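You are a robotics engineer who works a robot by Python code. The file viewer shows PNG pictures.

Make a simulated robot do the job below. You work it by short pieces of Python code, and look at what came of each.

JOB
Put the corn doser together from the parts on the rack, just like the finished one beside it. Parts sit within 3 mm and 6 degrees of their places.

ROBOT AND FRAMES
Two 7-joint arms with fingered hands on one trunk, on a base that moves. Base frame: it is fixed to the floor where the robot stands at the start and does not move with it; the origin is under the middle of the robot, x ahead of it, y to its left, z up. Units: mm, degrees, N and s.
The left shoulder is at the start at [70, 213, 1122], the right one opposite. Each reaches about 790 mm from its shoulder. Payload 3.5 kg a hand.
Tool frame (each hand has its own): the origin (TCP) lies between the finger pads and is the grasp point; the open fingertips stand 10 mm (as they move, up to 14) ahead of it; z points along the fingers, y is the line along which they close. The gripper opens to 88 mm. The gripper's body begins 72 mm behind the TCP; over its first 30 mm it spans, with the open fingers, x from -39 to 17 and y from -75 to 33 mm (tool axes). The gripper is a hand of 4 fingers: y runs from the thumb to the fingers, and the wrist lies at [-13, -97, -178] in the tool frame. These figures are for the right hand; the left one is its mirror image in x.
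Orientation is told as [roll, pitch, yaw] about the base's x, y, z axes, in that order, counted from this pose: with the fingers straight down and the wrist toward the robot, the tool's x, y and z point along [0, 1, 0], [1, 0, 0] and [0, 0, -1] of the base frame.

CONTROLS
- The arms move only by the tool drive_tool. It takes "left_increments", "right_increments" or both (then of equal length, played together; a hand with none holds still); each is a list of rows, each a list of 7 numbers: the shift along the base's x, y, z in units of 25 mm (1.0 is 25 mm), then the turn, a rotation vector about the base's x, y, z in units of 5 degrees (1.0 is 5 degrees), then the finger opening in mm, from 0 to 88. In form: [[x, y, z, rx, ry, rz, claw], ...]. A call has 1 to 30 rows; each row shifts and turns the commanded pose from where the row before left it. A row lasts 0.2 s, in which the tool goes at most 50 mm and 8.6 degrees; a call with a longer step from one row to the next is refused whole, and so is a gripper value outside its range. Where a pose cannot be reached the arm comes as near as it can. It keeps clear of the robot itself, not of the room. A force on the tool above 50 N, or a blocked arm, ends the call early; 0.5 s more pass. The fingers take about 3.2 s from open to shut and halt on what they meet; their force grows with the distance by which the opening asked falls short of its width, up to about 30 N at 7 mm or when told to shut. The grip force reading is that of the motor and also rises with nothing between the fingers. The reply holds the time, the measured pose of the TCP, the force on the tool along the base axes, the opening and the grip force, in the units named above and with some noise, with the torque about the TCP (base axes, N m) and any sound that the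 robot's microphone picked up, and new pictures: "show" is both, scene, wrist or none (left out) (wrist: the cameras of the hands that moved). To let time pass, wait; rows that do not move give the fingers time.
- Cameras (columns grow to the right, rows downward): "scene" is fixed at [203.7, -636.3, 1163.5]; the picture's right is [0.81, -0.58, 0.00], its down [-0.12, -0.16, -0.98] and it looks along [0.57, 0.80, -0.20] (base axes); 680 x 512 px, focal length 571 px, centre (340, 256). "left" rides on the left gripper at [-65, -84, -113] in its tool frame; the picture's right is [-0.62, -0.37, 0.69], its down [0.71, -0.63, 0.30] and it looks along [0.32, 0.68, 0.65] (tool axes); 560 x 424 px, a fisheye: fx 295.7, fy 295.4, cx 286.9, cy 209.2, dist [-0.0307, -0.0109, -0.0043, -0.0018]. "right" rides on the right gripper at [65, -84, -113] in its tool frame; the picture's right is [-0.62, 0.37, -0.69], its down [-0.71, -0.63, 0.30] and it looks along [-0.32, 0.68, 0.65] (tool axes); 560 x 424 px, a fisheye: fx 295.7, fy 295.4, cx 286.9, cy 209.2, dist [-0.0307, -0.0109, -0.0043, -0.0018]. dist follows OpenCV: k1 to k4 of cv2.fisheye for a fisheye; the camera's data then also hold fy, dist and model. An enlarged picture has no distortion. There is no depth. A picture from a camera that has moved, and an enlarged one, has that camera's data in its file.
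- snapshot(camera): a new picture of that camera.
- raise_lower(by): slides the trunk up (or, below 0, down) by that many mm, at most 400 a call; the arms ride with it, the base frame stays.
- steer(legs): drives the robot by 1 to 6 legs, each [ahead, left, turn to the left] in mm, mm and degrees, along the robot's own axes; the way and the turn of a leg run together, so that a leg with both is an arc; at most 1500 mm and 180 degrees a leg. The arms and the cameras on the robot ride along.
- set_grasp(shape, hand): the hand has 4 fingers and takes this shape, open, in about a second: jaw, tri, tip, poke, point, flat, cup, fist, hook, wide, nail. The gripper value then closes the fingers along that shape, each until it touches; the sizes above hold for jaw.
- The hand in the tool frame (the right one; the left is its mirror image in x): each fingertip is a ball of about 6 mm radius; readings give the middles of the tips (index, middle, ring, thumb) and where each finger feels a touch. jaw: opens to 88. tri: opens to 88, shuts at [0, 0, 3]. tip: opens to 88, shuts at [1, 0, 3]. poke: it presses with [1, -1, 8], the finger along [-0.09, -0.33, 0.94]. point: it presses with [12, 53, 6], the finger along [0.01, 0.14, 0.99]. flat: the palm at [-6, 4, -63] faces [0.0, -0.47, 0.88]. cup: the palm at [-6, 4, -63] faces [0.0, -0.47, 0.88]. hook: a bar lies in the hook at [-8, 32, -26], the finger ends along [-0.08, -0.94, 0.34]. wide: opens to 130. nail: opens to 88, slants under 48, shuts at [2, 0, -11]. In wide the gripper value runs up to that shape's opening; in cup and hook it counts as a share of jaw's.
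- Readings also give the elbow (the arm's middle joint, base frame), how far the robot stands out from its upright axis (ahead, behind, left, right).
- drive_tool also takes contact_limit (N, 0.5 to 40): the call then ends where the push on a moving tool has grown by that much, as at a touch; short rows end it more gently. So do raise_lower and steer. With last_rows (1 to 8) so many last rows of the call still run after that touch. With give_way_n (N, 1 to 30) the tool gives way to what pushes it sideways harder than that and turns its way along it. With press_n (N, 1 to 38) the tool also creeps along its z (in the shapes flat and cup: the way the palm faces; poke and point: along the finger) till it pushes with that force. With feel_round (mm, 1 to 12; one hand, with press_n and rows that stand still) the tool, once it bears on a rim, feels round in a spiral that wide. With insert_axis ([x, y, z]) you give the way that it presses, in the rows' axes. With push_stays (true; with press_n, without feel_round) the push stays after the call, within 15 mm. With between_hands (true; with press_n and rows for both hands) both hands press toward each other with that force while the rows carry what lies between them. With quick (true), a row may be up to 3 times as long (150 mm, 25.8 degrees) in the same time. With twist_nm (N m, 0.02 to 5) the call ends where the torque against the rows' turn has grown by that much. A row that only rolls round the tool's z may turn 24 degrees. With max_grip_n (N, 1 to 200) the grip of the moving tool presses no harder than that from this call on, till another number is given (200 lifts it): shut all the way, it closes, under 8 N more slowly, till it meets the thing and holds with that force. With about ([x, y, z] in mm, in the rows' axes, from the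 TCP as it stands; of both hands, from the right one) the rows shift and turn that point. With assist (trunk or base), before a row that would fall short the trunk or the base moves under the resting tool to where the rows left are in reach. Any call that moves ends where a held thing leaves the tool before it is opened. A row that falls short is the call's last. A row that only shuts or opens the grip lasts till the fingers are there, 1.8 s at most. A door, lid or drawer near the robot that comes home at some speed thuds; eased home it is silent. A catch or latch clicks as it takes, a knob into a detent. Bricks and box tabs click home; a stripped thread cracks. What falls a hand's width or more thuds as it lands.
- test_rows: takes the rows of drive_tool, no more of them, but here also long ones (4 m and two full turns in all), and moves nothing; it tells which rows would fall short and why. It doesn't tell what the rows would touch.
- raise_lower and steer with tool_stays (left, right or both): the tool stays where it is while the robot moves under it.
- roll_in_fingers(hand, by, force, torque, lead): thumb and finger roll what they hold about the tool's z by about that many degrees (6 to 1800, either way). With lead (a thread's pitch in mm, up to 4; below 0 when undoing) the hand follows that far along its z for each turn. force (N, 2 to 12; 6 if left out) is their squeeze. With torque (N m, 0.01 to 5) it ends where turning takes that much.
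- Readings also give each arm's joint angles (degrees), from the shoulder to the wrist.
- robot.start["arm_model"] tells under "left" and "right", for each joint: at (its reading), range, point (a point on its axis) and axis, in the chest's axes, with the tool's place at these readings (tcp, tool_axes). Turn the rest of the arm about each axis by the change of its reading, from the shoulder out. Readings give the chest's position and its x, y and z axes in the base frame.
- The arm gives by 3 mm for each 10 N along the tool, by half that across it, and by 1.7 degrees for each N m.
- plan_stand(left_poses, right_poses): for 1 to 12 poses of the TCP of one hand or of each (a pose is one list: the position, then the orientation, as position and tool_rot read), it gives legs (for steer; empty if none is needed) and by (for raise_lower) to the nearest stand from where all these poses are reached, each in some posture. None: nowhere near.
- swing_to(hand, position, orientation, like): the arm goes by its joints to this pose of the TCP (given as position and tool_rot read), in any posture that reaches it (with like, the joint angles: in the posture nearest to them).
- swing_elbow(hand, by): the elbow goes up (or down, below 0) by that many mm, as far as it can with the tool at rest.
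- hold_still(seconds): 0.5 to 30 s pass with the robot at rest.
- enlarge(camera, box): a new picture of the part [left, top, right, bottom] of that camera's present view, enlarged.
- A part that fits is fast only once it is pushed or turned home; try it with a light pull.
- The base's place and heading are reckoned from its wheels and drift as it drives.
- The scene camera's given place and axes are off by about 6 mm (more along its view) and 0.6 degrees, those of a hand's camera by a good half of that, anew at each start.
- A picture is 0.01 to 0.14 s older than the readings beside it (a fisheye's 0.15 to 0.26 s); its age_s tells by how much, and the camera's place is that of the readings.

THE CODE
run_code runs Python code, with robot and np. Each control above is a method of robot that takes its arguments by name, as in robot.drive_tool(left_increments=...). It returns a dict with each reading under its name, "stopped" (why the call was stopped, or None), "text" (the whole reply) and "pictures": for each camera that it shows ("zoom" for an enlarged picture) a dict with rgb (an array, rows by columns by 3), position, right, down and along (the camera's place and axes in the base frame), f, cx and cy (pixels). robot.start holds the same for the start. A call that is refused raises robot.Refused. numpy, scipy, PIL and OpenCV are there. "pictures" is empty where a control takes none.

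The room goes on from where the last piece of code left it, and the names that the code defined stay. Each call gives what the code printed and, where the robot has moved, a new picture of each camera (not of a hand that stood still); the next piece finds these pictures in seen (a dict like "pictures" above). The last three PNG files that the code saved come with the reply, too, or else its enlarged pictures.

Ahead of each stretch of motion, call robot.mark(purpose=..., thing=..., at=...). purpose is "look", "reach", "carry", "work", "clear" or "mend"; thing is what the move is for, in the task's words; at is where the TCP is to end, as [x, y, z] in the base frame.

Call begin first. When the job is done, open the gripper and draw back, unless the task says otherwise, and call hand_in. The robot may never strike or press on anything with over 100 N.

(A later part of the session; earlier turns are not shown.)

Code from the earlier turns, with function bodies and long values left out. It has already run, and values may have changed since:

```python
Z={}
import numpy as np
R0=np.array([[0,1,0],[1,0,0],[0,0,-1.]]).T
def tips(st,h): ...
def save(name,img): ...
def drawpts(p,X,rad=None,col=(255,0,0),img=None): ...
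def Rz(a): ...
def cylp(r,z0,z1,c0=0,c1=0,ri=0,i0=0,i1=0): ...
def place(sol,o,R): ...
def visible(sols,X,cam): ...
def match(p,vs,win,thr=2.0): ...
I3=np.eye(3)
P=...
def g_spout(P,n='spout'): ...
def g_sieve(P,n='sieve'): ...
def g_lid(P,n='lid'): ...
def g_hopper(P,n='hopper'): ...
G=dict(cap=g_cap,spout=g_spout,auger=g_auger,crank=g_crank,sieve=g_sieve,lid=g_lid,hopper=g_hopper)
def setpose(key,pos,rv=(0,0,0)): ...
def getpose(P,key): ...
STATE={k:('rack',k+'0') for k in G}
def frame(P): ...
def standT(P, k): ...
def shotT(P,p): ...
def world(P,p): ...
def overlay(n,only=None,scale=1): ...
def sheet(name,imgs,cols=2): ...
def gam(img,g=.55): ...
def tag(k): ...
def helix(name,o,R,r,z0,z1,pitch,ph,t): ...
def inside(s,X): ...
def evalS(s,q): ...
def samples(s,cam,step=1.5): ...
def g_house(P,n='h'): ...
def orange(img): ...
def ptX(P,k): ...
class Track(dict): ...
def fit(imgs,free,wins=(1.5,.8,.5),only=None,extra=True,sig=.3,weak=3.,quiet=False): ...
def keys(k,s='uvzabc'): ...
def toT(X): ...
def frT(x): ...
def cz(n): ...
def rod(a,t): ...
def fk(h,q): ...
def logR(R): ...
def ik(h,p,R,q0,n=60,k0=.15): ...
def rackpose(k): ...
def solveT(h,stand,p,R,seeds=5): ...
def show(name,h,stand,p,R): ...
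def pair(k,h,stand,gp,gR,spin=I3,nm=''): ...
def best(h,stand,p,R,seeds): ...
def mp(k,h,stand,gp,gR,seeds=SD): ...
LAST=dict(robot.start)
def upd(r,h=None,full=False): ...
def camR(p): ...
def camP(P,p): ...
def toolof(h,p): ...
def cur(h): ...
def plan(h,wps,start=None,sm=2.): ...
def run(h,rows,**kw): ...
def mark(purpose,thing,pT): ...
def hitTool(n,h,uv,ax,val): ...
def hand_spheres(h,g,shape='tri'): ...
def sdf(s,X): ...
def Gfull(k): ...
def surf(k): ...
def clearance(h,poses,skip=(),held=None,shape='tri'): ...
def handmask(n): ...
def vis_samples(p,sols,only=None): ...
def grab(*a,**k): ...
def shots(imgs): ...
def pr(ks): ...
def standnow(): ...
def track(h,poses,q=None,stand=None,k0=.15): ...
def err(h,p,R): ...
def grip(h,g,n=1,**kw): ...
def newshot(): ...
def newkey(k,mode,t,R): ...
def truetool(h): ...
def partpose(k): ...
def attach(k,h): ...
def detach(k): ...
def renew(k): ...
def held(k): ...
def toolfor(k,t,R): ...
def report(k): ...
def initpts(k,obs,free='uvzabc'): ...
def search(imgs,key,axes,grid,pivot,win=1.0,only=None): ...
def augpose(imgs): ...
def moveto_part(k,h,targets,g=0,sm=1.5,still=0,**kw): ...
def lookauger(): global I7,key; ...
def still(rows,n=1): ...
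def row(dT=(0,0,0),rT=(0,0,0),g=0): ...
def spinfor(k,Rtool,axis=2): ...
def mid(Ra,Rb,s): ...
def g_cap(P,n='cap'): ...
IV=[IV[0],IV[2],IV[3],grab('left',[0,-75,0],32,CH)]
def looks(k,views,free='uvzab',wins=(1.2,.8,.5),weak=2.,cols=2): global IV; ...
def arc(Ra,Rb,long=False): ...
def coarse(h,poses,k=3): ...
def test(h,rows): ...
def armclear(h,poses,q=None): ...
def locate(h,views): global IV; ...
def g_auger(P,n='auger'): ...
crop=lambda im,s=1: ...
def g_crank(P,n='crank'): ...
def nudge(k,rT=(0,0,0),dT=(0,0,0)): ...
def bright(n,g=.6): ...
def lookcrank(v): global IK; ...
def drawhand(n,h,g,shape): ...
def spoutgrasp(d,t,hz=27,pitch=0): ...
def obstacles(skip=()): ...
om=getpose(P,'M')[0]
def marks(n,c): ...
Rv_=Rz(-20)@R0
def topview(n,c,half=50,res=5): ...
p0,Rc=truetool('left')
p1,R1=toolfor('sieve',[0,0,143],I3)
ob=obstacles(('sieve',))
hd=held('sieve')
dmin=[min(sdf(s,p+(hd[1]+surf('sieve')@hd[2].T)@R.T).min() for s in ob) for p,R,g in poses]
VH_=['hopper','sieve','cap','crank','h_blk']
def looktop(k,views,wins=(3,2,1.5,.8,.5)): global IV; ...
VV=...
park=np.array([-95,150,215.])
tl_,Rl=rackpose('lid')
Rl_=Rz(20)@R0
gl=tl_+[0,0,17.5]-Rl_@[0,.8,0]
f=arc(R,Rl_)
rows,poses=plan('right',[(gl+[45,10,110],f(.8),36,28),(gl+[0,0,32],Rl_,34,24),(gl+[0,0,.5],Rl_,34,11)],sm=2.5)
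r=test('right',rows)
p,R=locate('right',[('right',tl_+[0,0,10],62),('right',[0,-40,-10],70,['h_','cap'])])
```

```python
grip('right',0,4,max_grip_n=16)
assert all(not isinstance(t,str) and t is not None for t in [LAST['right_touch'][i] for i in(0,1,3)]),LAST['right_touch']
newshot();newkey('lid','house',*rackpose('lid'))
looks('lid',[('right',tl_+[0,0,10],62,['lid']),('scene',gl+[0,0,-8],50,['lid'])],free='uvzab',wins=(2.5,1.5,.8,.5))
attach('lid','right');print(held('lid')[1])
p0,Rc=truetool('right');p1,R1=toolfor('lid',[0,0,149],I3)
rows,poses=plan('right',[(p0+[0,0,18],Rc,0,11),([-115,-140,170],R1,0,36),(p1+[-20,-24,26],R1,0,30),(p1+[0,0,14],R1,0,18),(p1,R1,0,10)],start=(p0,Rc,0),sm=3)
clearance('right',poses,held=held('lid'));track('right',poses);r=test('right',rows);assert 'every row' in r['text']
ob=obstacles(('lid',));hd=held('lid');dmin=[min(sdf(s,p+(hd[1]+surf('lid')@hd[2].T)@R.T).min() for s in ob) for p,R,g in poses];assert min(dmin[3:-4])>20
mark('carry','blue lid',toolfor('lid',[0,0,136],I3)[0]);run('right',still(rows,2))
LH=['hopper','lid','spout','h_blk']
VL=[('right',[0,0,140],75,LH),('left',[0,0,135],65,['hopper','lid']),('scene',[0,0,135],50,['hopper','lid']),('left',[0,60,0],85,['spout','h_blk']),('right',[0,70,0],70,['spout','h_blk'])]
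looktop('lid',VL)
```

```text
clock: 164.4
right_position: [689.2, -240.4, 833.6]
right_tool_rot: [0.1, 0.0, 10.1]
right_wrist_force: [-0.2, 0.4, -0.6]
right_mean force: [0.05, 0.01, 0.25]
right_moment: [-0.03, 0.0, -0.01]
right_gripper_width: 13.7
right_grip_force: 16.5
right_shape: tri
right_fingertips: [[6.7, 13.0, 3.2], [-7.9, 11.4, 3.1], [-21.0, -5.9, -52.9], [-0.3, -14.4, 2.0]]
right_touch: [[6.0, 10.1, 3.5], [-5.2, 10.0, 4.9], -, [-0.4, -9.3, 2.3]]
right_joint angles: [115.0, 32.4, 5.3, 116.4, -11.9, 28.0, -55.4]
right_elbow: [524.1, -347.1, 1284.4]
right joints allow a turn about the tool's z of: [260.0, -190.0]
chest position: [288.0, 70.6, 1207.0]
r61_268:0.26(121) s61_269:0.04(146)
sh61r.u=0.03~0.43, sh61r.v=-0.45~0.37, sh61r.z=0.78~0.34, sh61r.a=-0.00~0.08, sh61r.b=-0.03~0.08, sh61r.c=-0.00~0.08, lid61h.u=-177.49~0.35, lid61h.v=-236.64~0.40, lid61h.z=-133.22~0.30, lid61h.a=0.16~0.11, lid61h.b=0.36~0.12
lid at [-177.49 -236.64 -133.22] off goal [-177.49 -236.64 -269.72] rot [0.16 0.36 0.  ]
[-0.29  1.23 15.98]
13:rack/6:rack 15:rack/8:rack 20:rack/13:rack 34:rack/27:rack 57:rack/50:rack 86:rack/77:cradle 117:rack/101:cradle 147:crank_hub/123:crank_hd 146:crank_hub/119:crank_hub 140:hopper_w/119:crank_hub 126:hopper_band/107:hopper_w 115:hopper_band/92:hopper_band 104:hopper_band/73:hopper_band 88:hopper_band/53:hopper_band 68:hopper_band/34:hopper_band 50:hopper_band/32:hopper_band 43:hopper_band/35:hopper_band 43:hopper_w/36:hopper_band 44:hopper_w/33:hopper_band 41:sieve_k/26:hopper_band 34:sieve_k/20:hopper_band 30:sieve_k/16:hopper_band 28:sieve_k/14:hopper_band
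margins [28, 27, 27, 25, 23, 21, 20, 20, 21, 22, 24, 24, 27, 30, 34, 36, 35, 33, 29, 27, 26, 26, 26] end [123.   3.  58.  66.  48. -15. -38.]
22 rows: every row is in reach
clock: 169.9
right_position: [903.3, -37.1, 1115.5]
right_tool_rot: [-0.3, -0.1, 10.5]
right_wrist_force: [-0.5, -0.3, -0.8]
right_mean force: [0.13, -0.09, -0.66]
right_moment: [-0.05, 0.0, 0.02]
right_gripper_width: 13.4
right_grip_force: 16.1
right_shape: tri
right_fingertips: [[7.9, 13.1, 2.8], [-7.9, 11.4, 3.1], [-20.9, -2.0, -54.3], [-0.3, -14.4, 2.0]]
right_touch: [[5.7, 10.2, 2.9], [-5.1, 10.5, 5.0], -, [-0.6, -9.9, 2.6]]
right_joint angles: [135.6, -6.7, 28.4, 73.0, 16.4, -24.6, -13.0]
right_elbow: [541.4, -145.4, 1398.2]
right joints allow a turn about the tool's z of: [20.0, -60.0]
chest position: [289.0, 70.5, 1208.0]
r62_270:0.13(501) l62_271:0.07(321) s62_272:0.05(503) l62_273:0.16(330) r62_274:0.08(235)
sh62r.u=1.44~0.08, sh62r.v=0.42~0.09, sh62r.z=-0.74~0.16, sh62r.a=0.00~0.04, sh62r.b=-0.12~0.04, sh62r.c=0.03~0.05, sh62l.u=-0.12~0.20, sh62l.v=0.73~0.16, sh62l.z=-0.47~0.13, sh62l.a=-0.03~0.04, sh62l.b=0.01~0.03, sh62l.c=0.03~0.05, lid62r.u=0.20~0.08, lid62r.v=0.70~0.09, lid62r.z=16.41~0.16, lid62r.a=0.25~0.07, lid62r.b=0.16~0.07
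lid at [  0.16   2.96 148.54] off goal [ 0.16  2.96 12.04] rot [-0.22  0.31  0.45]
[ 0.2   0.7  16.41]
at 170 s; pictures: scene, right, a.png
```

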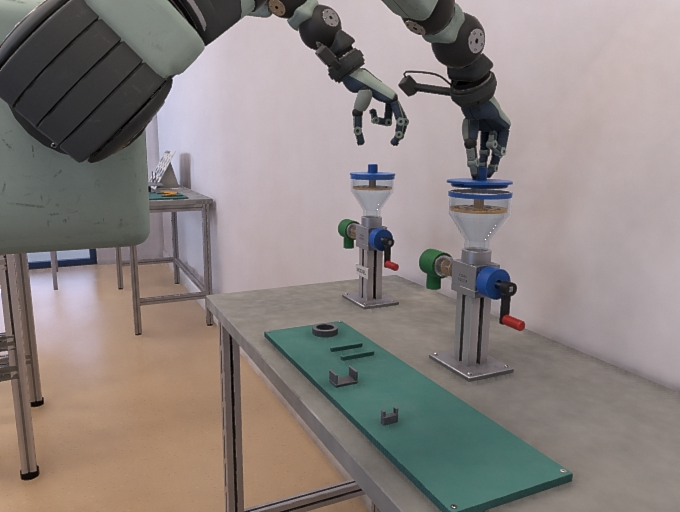

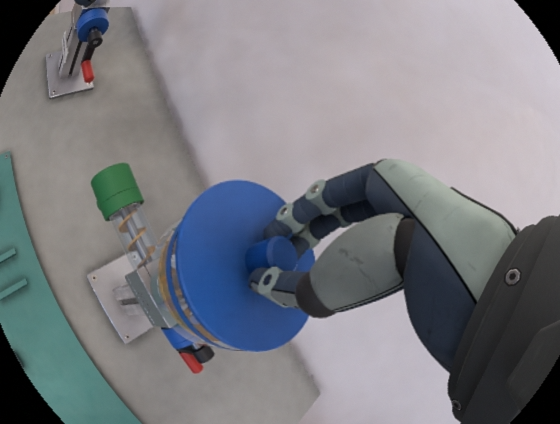

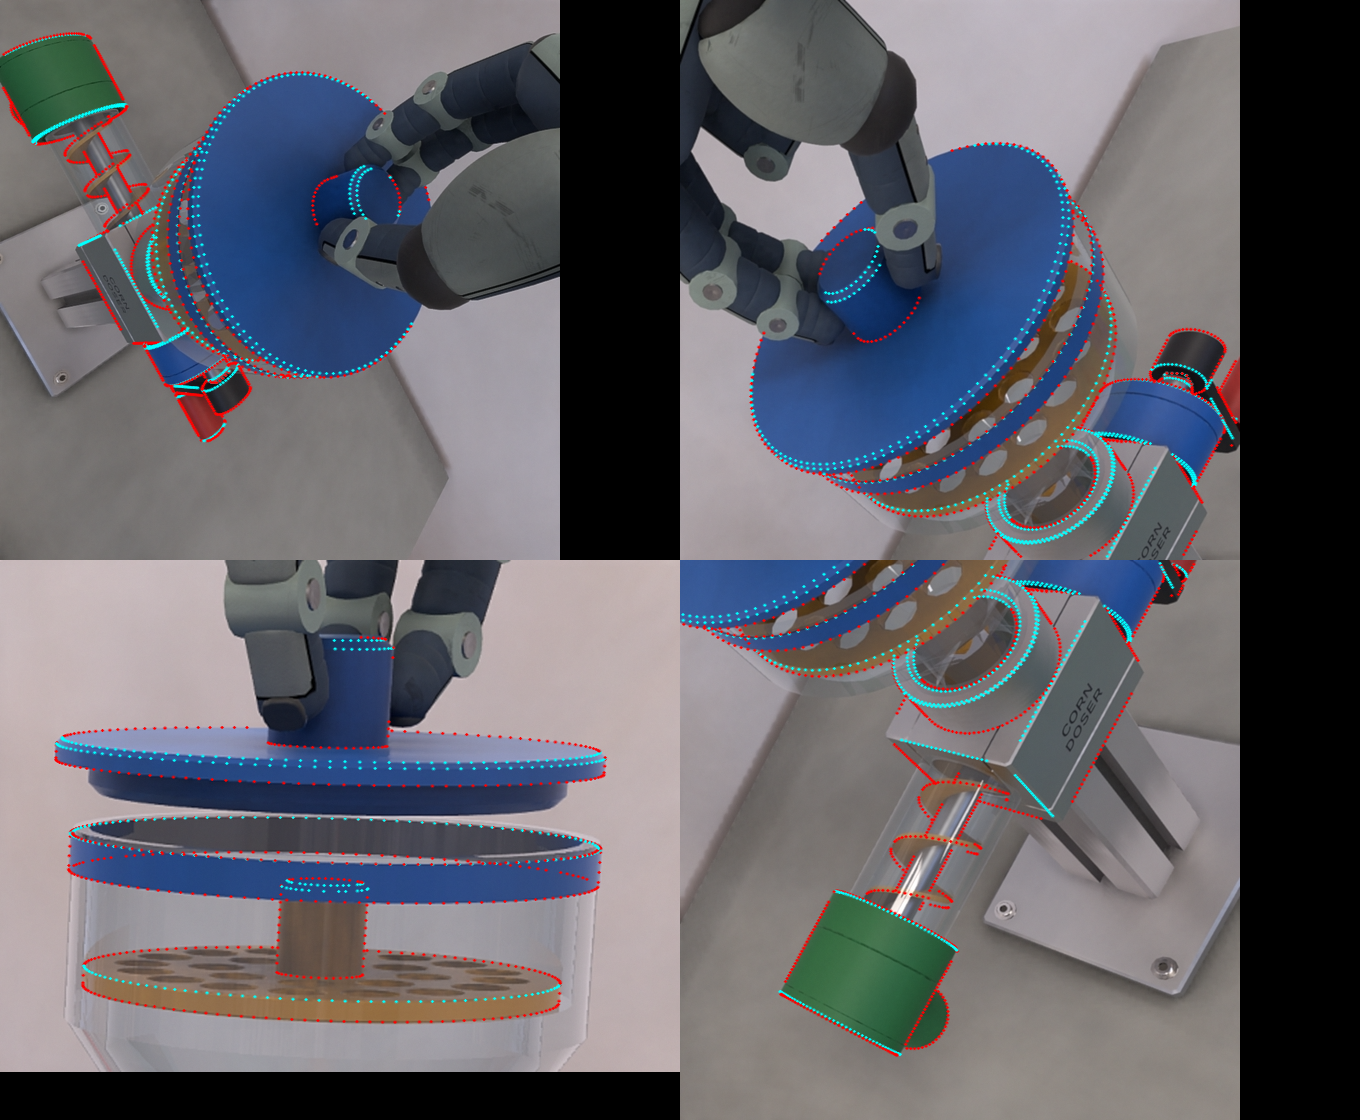

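```python
rows,poses=moveto_part('lid','right',[([0,0,145.5],I3,2.2),([0,0,135.2],I3,2.2)],sm=.7)
run('right',still(rows,2),contact_limit=4)
looktop('lid',VL);sheet('a',[overlay(IV[2]),Z[IV[2]]['rgb']])
```

```text
clock: 172.1
right_position: [902.3, -40.9, 1102.5]
right_tool_rot: [-0.3, -0.2, 10.0]
right_wrist_force: [-0.4, 0.0, -1.2]
right_mean force: [-0.41, 0.44, -0.61]
right_moment: [0.02, -0.02, -0.01]
right_gripper_width: 13.4
right_grip_force: 15.8
right_shape: tri
right_fingertips: [[7.9, 13.1, 2.8], [-7.9, 11.4, 3.1], [-20.9, -2.0, -54.3], [-0.3, -14.4, 2.0]]
right_touch: [[5.7, 10.2, 3.3], [-5.7, 10.2, 4.3], -, [0.5, -9.5, 3.4]]
right_joint angles: [134.6, -6.5, 28.0, 73.9, 16.3, -22.8, -12.7]
right_elbow: [544.0, -145.8, 1395.4]
right joints allow a turn about the tool's z of: [30.0, -70.0]
chest position: [289.0, 70.6, 1208.0]
r63_275:0.11(397) l63_276:0.14(235) s63_277:0.05(373) l63_278:0.10(331) r63_279:0.07(242)
sh63r.u=0.02~0.12, sh63r.v=0.17~0.12, sh63r.z=0.44~0.15, sh63r.a=-0.09~0.04, sh63r.b=-0.05~0.04, sh63r.c=0.07~0.05, sh63l.u=-0.53~0.24, sh63l.v=0.77~0.19, sh63l.z=-0.08~0.17, sh63l.a=-0.03~0.05, sh63l.b=-0.02~0.04, sh63l.c=0.03~0.05, lid63r.u=0.37~0.09, lid63r.v=0.71~0.10, lid63r.z=16.09~0.15, lid63r.a=-0.30~0.08, lid63r.b=0.24~0.08
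lid at [ -0.38  -1.46 136.22] off goal [-0.38 -1.46 -0.28] rot [ 0.12  0.14 -0.02]
[ 0.37  0.71 16.09]
at 172 s; pictures: scene, right, a.png
```

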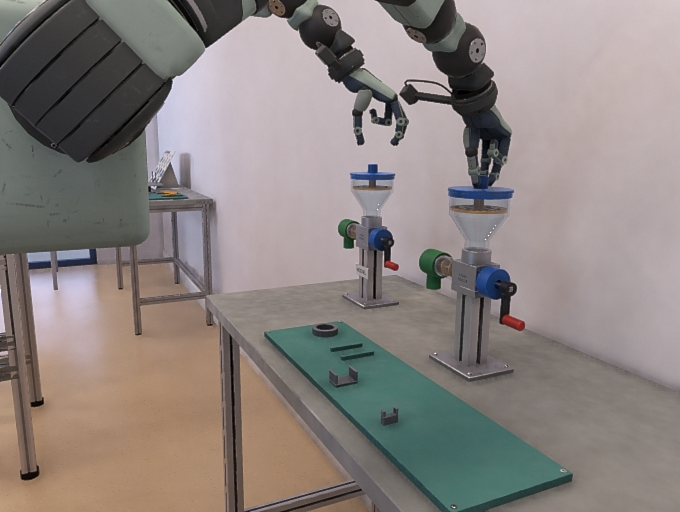

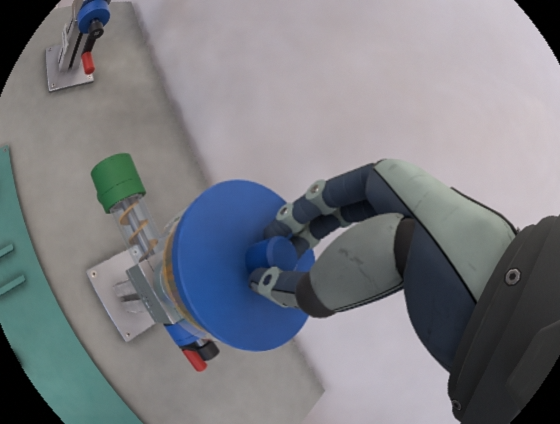

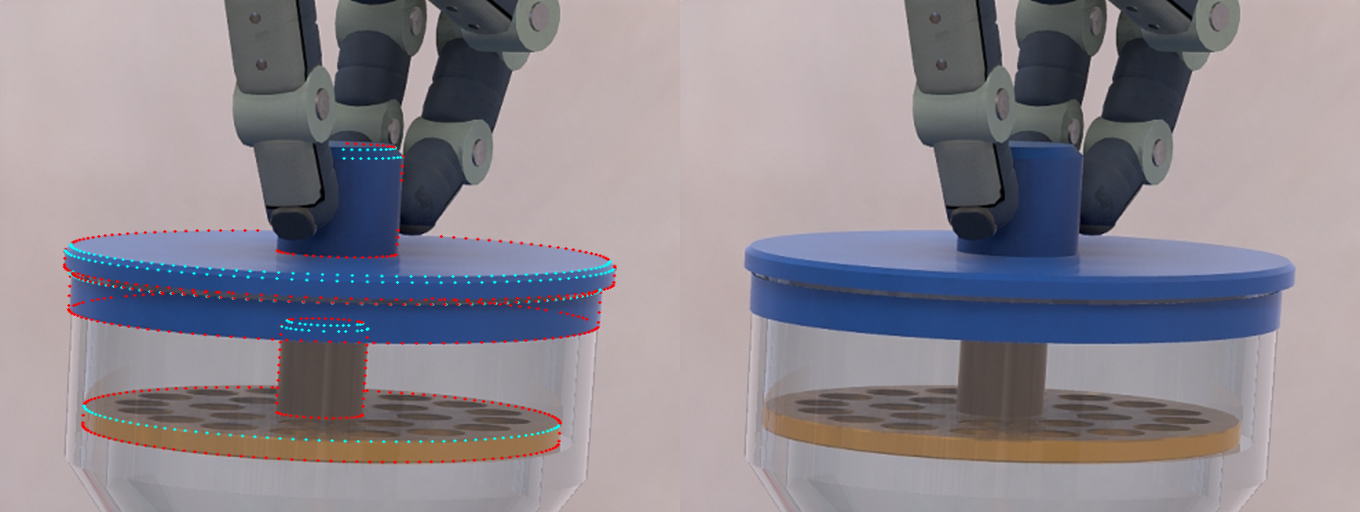

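```python
mark('work','blue lid',toolfor('lid',[0,0,136],I3)[0])
run('right',[row([.3,1.2,0])]+[row([0,0,-1.7])]*3+[row()]*2,contact_limit=9)
looktop('lid',VL);save('a',overlay(IV[2]))
```

```text
clock: 173.5
right_position: [904.7, -39.9, 1102.2]
right_tool_rot: [-0.3, -0.8, 9.8]
right_wrist_force: [-0.6, -1.0, 7.8]
right_mean force: [-0.49, -0.81, 6.86]
right_moment: [-0.02, -0.01, -0.07]
right_gripper_width: 12.4
right_grip_force: 15.6
right_shape: tri
right_fingertips: [[8.3, 12.5, 4.5], [-7.1, 12.3, 2.9], [-20.9, -2.0, -54.3], [-1.1, -14.4, 2.5]]
right_touch: [[6.1, 10.6, 3.6], [-5.3, 10.2, 4.4], -, [-0.4, -9.7, 2.3]]
right_joint angles: [134.3, -6.6, 28.0, 73.9, 16.2, -22.1, -12.6]
right_elbow: [547.2, -145.8, 1392.9]
right joints allow a turn about the tool's z of: [30.0, -70.0]
chest position: [287.5, 70.6, 1208.2]
r64_280:0.11(377) l64_281:0.07(199) s64_282:0.05(372) l64_283:0.13(330) r64_284:0.08(249)
sh64r.u=0.85~0.11, sh64r.v=-0.52~0.11, sh64r.z=-0.92~0.15, sh64r.a=-0.06~0.04, sh64r.b=-0.05~0.04, sh64r.c=0.10~0.05, sh64l.u=-0.65~0.24, sh64l.v=0.28~0.18, sh64l.z=0.03~0.16, sh64l.a=-0.04~0.04, sh64l.b=-0.02~0.04, sh64l.c=0.02~0.05, lid64r.u=0.24~0.09, lid64r.v=0.46~0.10, lid64r.z=15.66~0.15, lid64r.a=0.52~0.08, lid64r.b=-0.11~0.08
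lid at [ -0.09  -0.89 136.07] off goal [-0.09 -0.89 -0.43] rot [-0.04  0.02 -0.12]
[ 0.24  0.46 15.66]
at 174 s; pictures: scene, a.png
```

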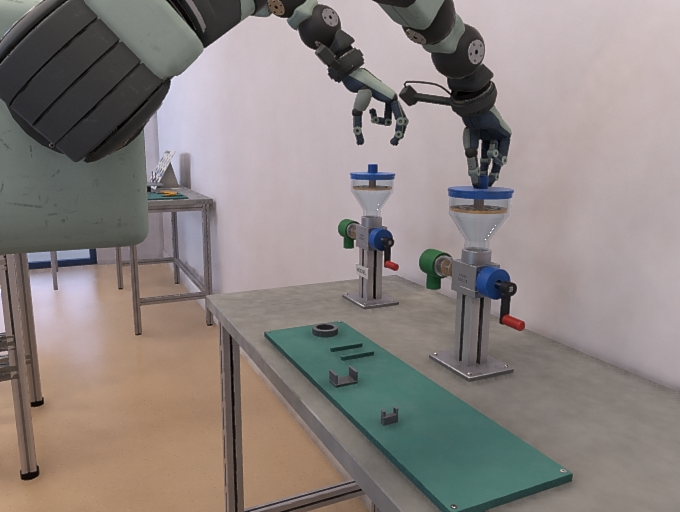

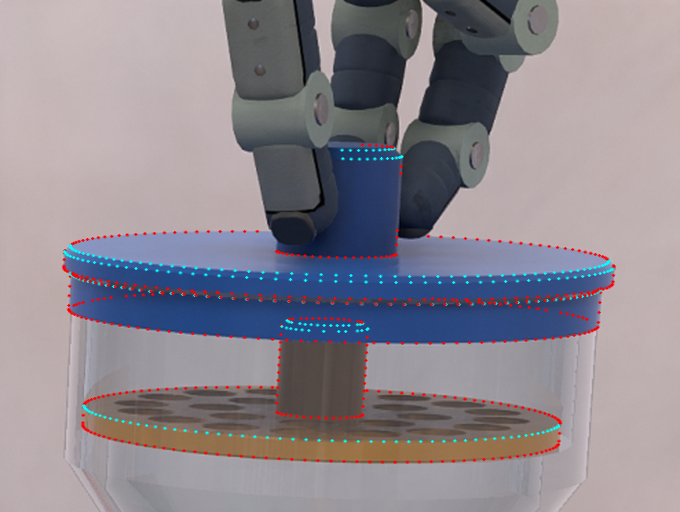

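```python
detach('lid');p,R=truetool('right');parkR=np.array([-110,-170,215.])
rows,poses=plan('right',[(p+[0,0,35],R,40,15),(parkR,R,80,30)],start=(p,R,32),sm=2.5);clearance('right',poses);r=test('right',rows);assert 'every row' in r['text']
mark('clear','blue lid',parkR);run('right',np.vstack([row([0,0,4]),row(g=32),still(rows,2)]))
newshot();ks={k:renew(k) for k in G}
IF=[grab('scene',[0,0,130],45),grab('scene',[0,-70,-18],48),grab('scene',[0,80,-5],48),grab('left',[0,0,125],62),grab('left',[0,60,0],80),grab('right',[0,0,125],62),grab('right',[0,-55,-10],65),grab('right',[0,70,0],65)]
free=sum([keys(ks[k],'uvzabc' if k in('auger','crank','spout') else 'uvzac' if k=='cap' else 'uvzab') for k in G],[])
fit(IF,shots(IF),wins=(2,1),extra=False,quiet=True);fit(IF,shots(IF)+free,wins=(1.5,1,.6,.5),extra=False,quiet=True)
for k in G:
    t,R=partpose(k);tm,Rm=getpose(P,k+'M');print(k,'off model',t-tm,'rot',np.degrees(logR(R@Rm.T)))
a=grab('scene',[0,0,45],135);m=grab('scene',om+[0,0,45],135,None,True);sheet('a',[Z[m]['rgb'],Z[a]['rgb']])
sheet('b',[overlay(n) for n in(IF[1],IF[2],IF[4],IF[6])])
```

```text
2:lid 4:lid 6:lid_k 12:lid_k 18:lid_k 23:lid_k 32:lid_k 49:lid_k 59:lid 74:lid 93:lid 112:lid 124:lid 128:lid
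13 rows: every row is in reach
clock: 178.8
right_position: [766.1, -188.7, 1163.0]
right_tool_rot: [-0.3, -0.4, 10.0]
right_wrist_force: [-0.1, 0.7, 0.6]
right_mean force: [0.05, 0.07, -0.01]
right_moment: [0.02, 0.03, -0.01]
right_gripper_width: 80.7
right_grip_force: 0.1
right_shape: tri
right_fingertips: [[7.2, 46.6, 3.5], [-8.2, 45.0, 3.1], [-21.2, -6.2, -47.8], [-0.7, -45.8, 2.6]]
right_joint angles: [162.8, 19.5, 17.8, 110.0, 14.8, -19.4, -25.7]
right_elbow: [407.8, -258.5, 1469.8]
right joints allow a turn about the tool's z of: [90.0, -140.0]
chest position: [286.3, 69.9, 1207.5]
cap off model [-0.09 -0.13  0.22] rot [ 0.42 25.14 -0.01]
spout off model [-0.02  0.35 -0.01] rot [-0.06 -0.46 -0.2 ]
auger off model [-0.09  0.6  -0.66] rot [-0.02 -0.26  0.01]
crank off model [-0.21 -0.79 -0.58] rot [0.07 0.64 0.1 ]
sieve off model [-0.52  0.7  -0.06] rot [ 0.17 -0.11 -0.  ]
lid off model [-0.11 -0.43 -0.24] rot [ 0.   -0.01 -0.12]
hopper off model [ 0.19  0.   -1.18] rot [-0.03  0.04 -0.04]
at 179 s; pictures: scene, right, a.png, b.png
```

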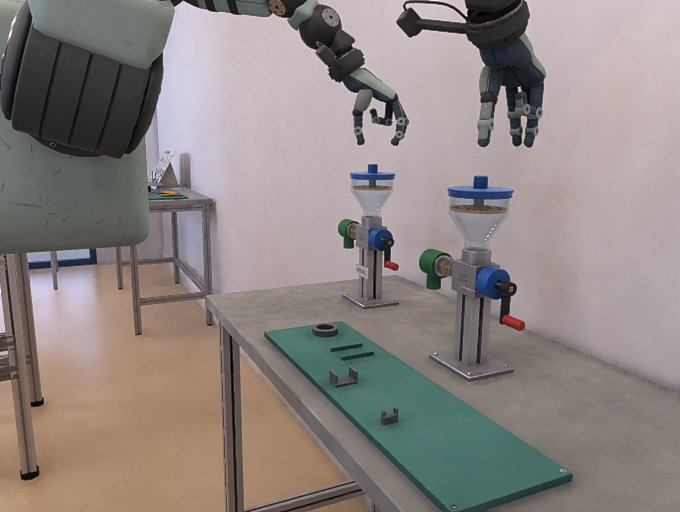

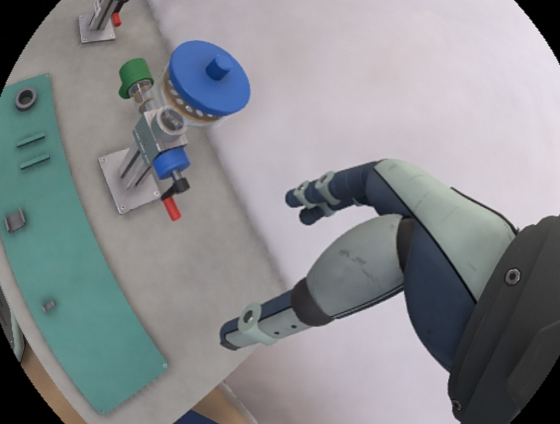

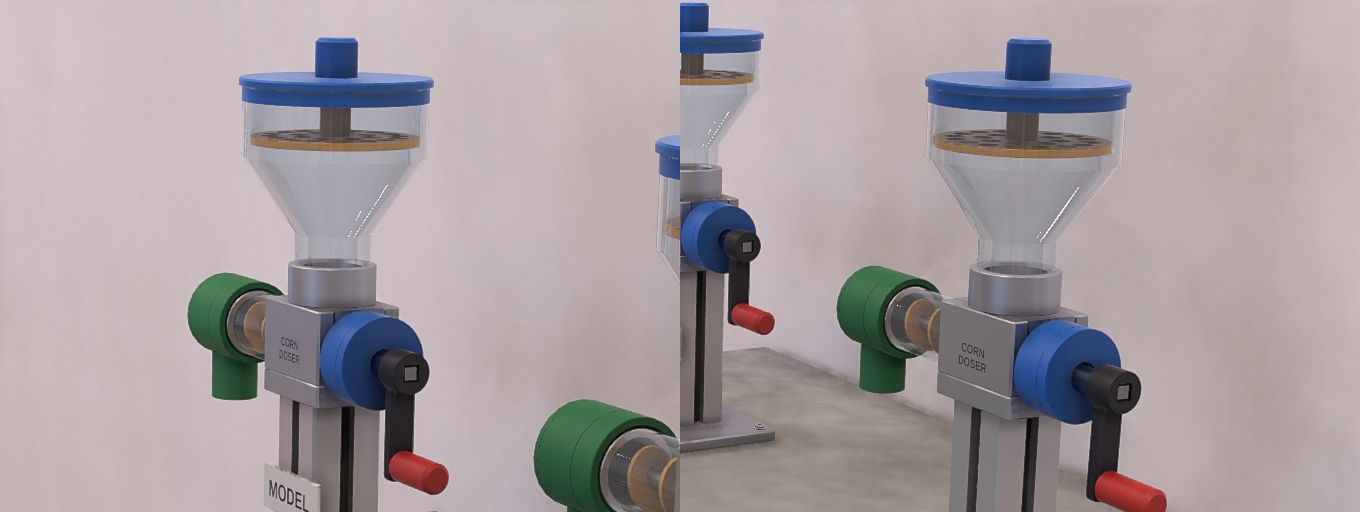

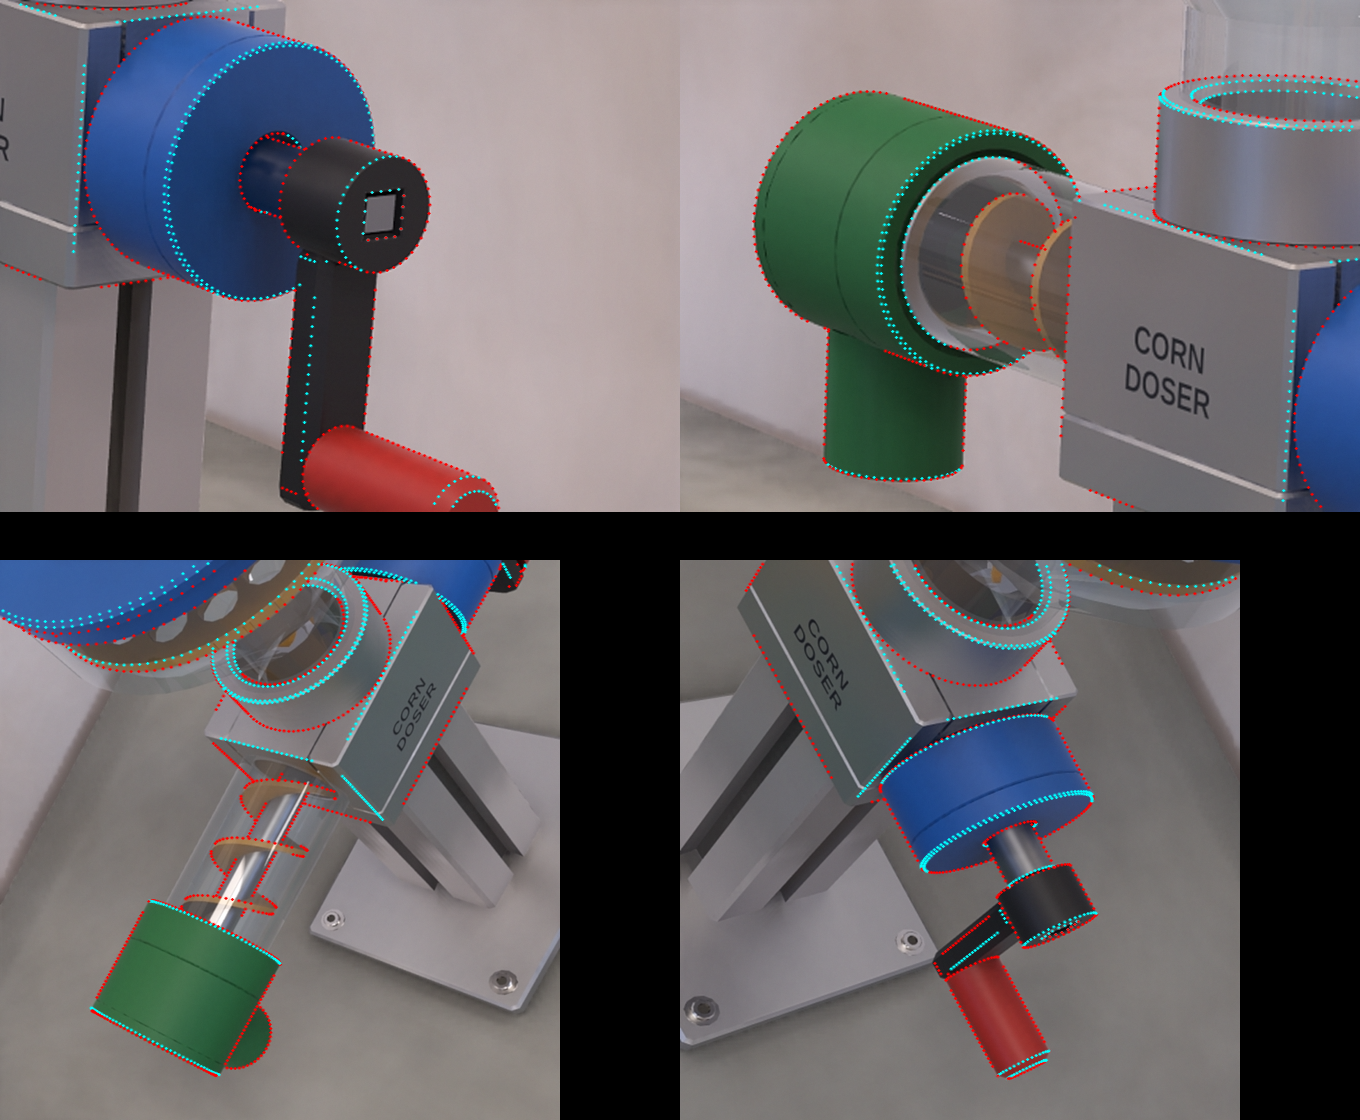

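Request:
hand_in()

```text
Handed in.
```

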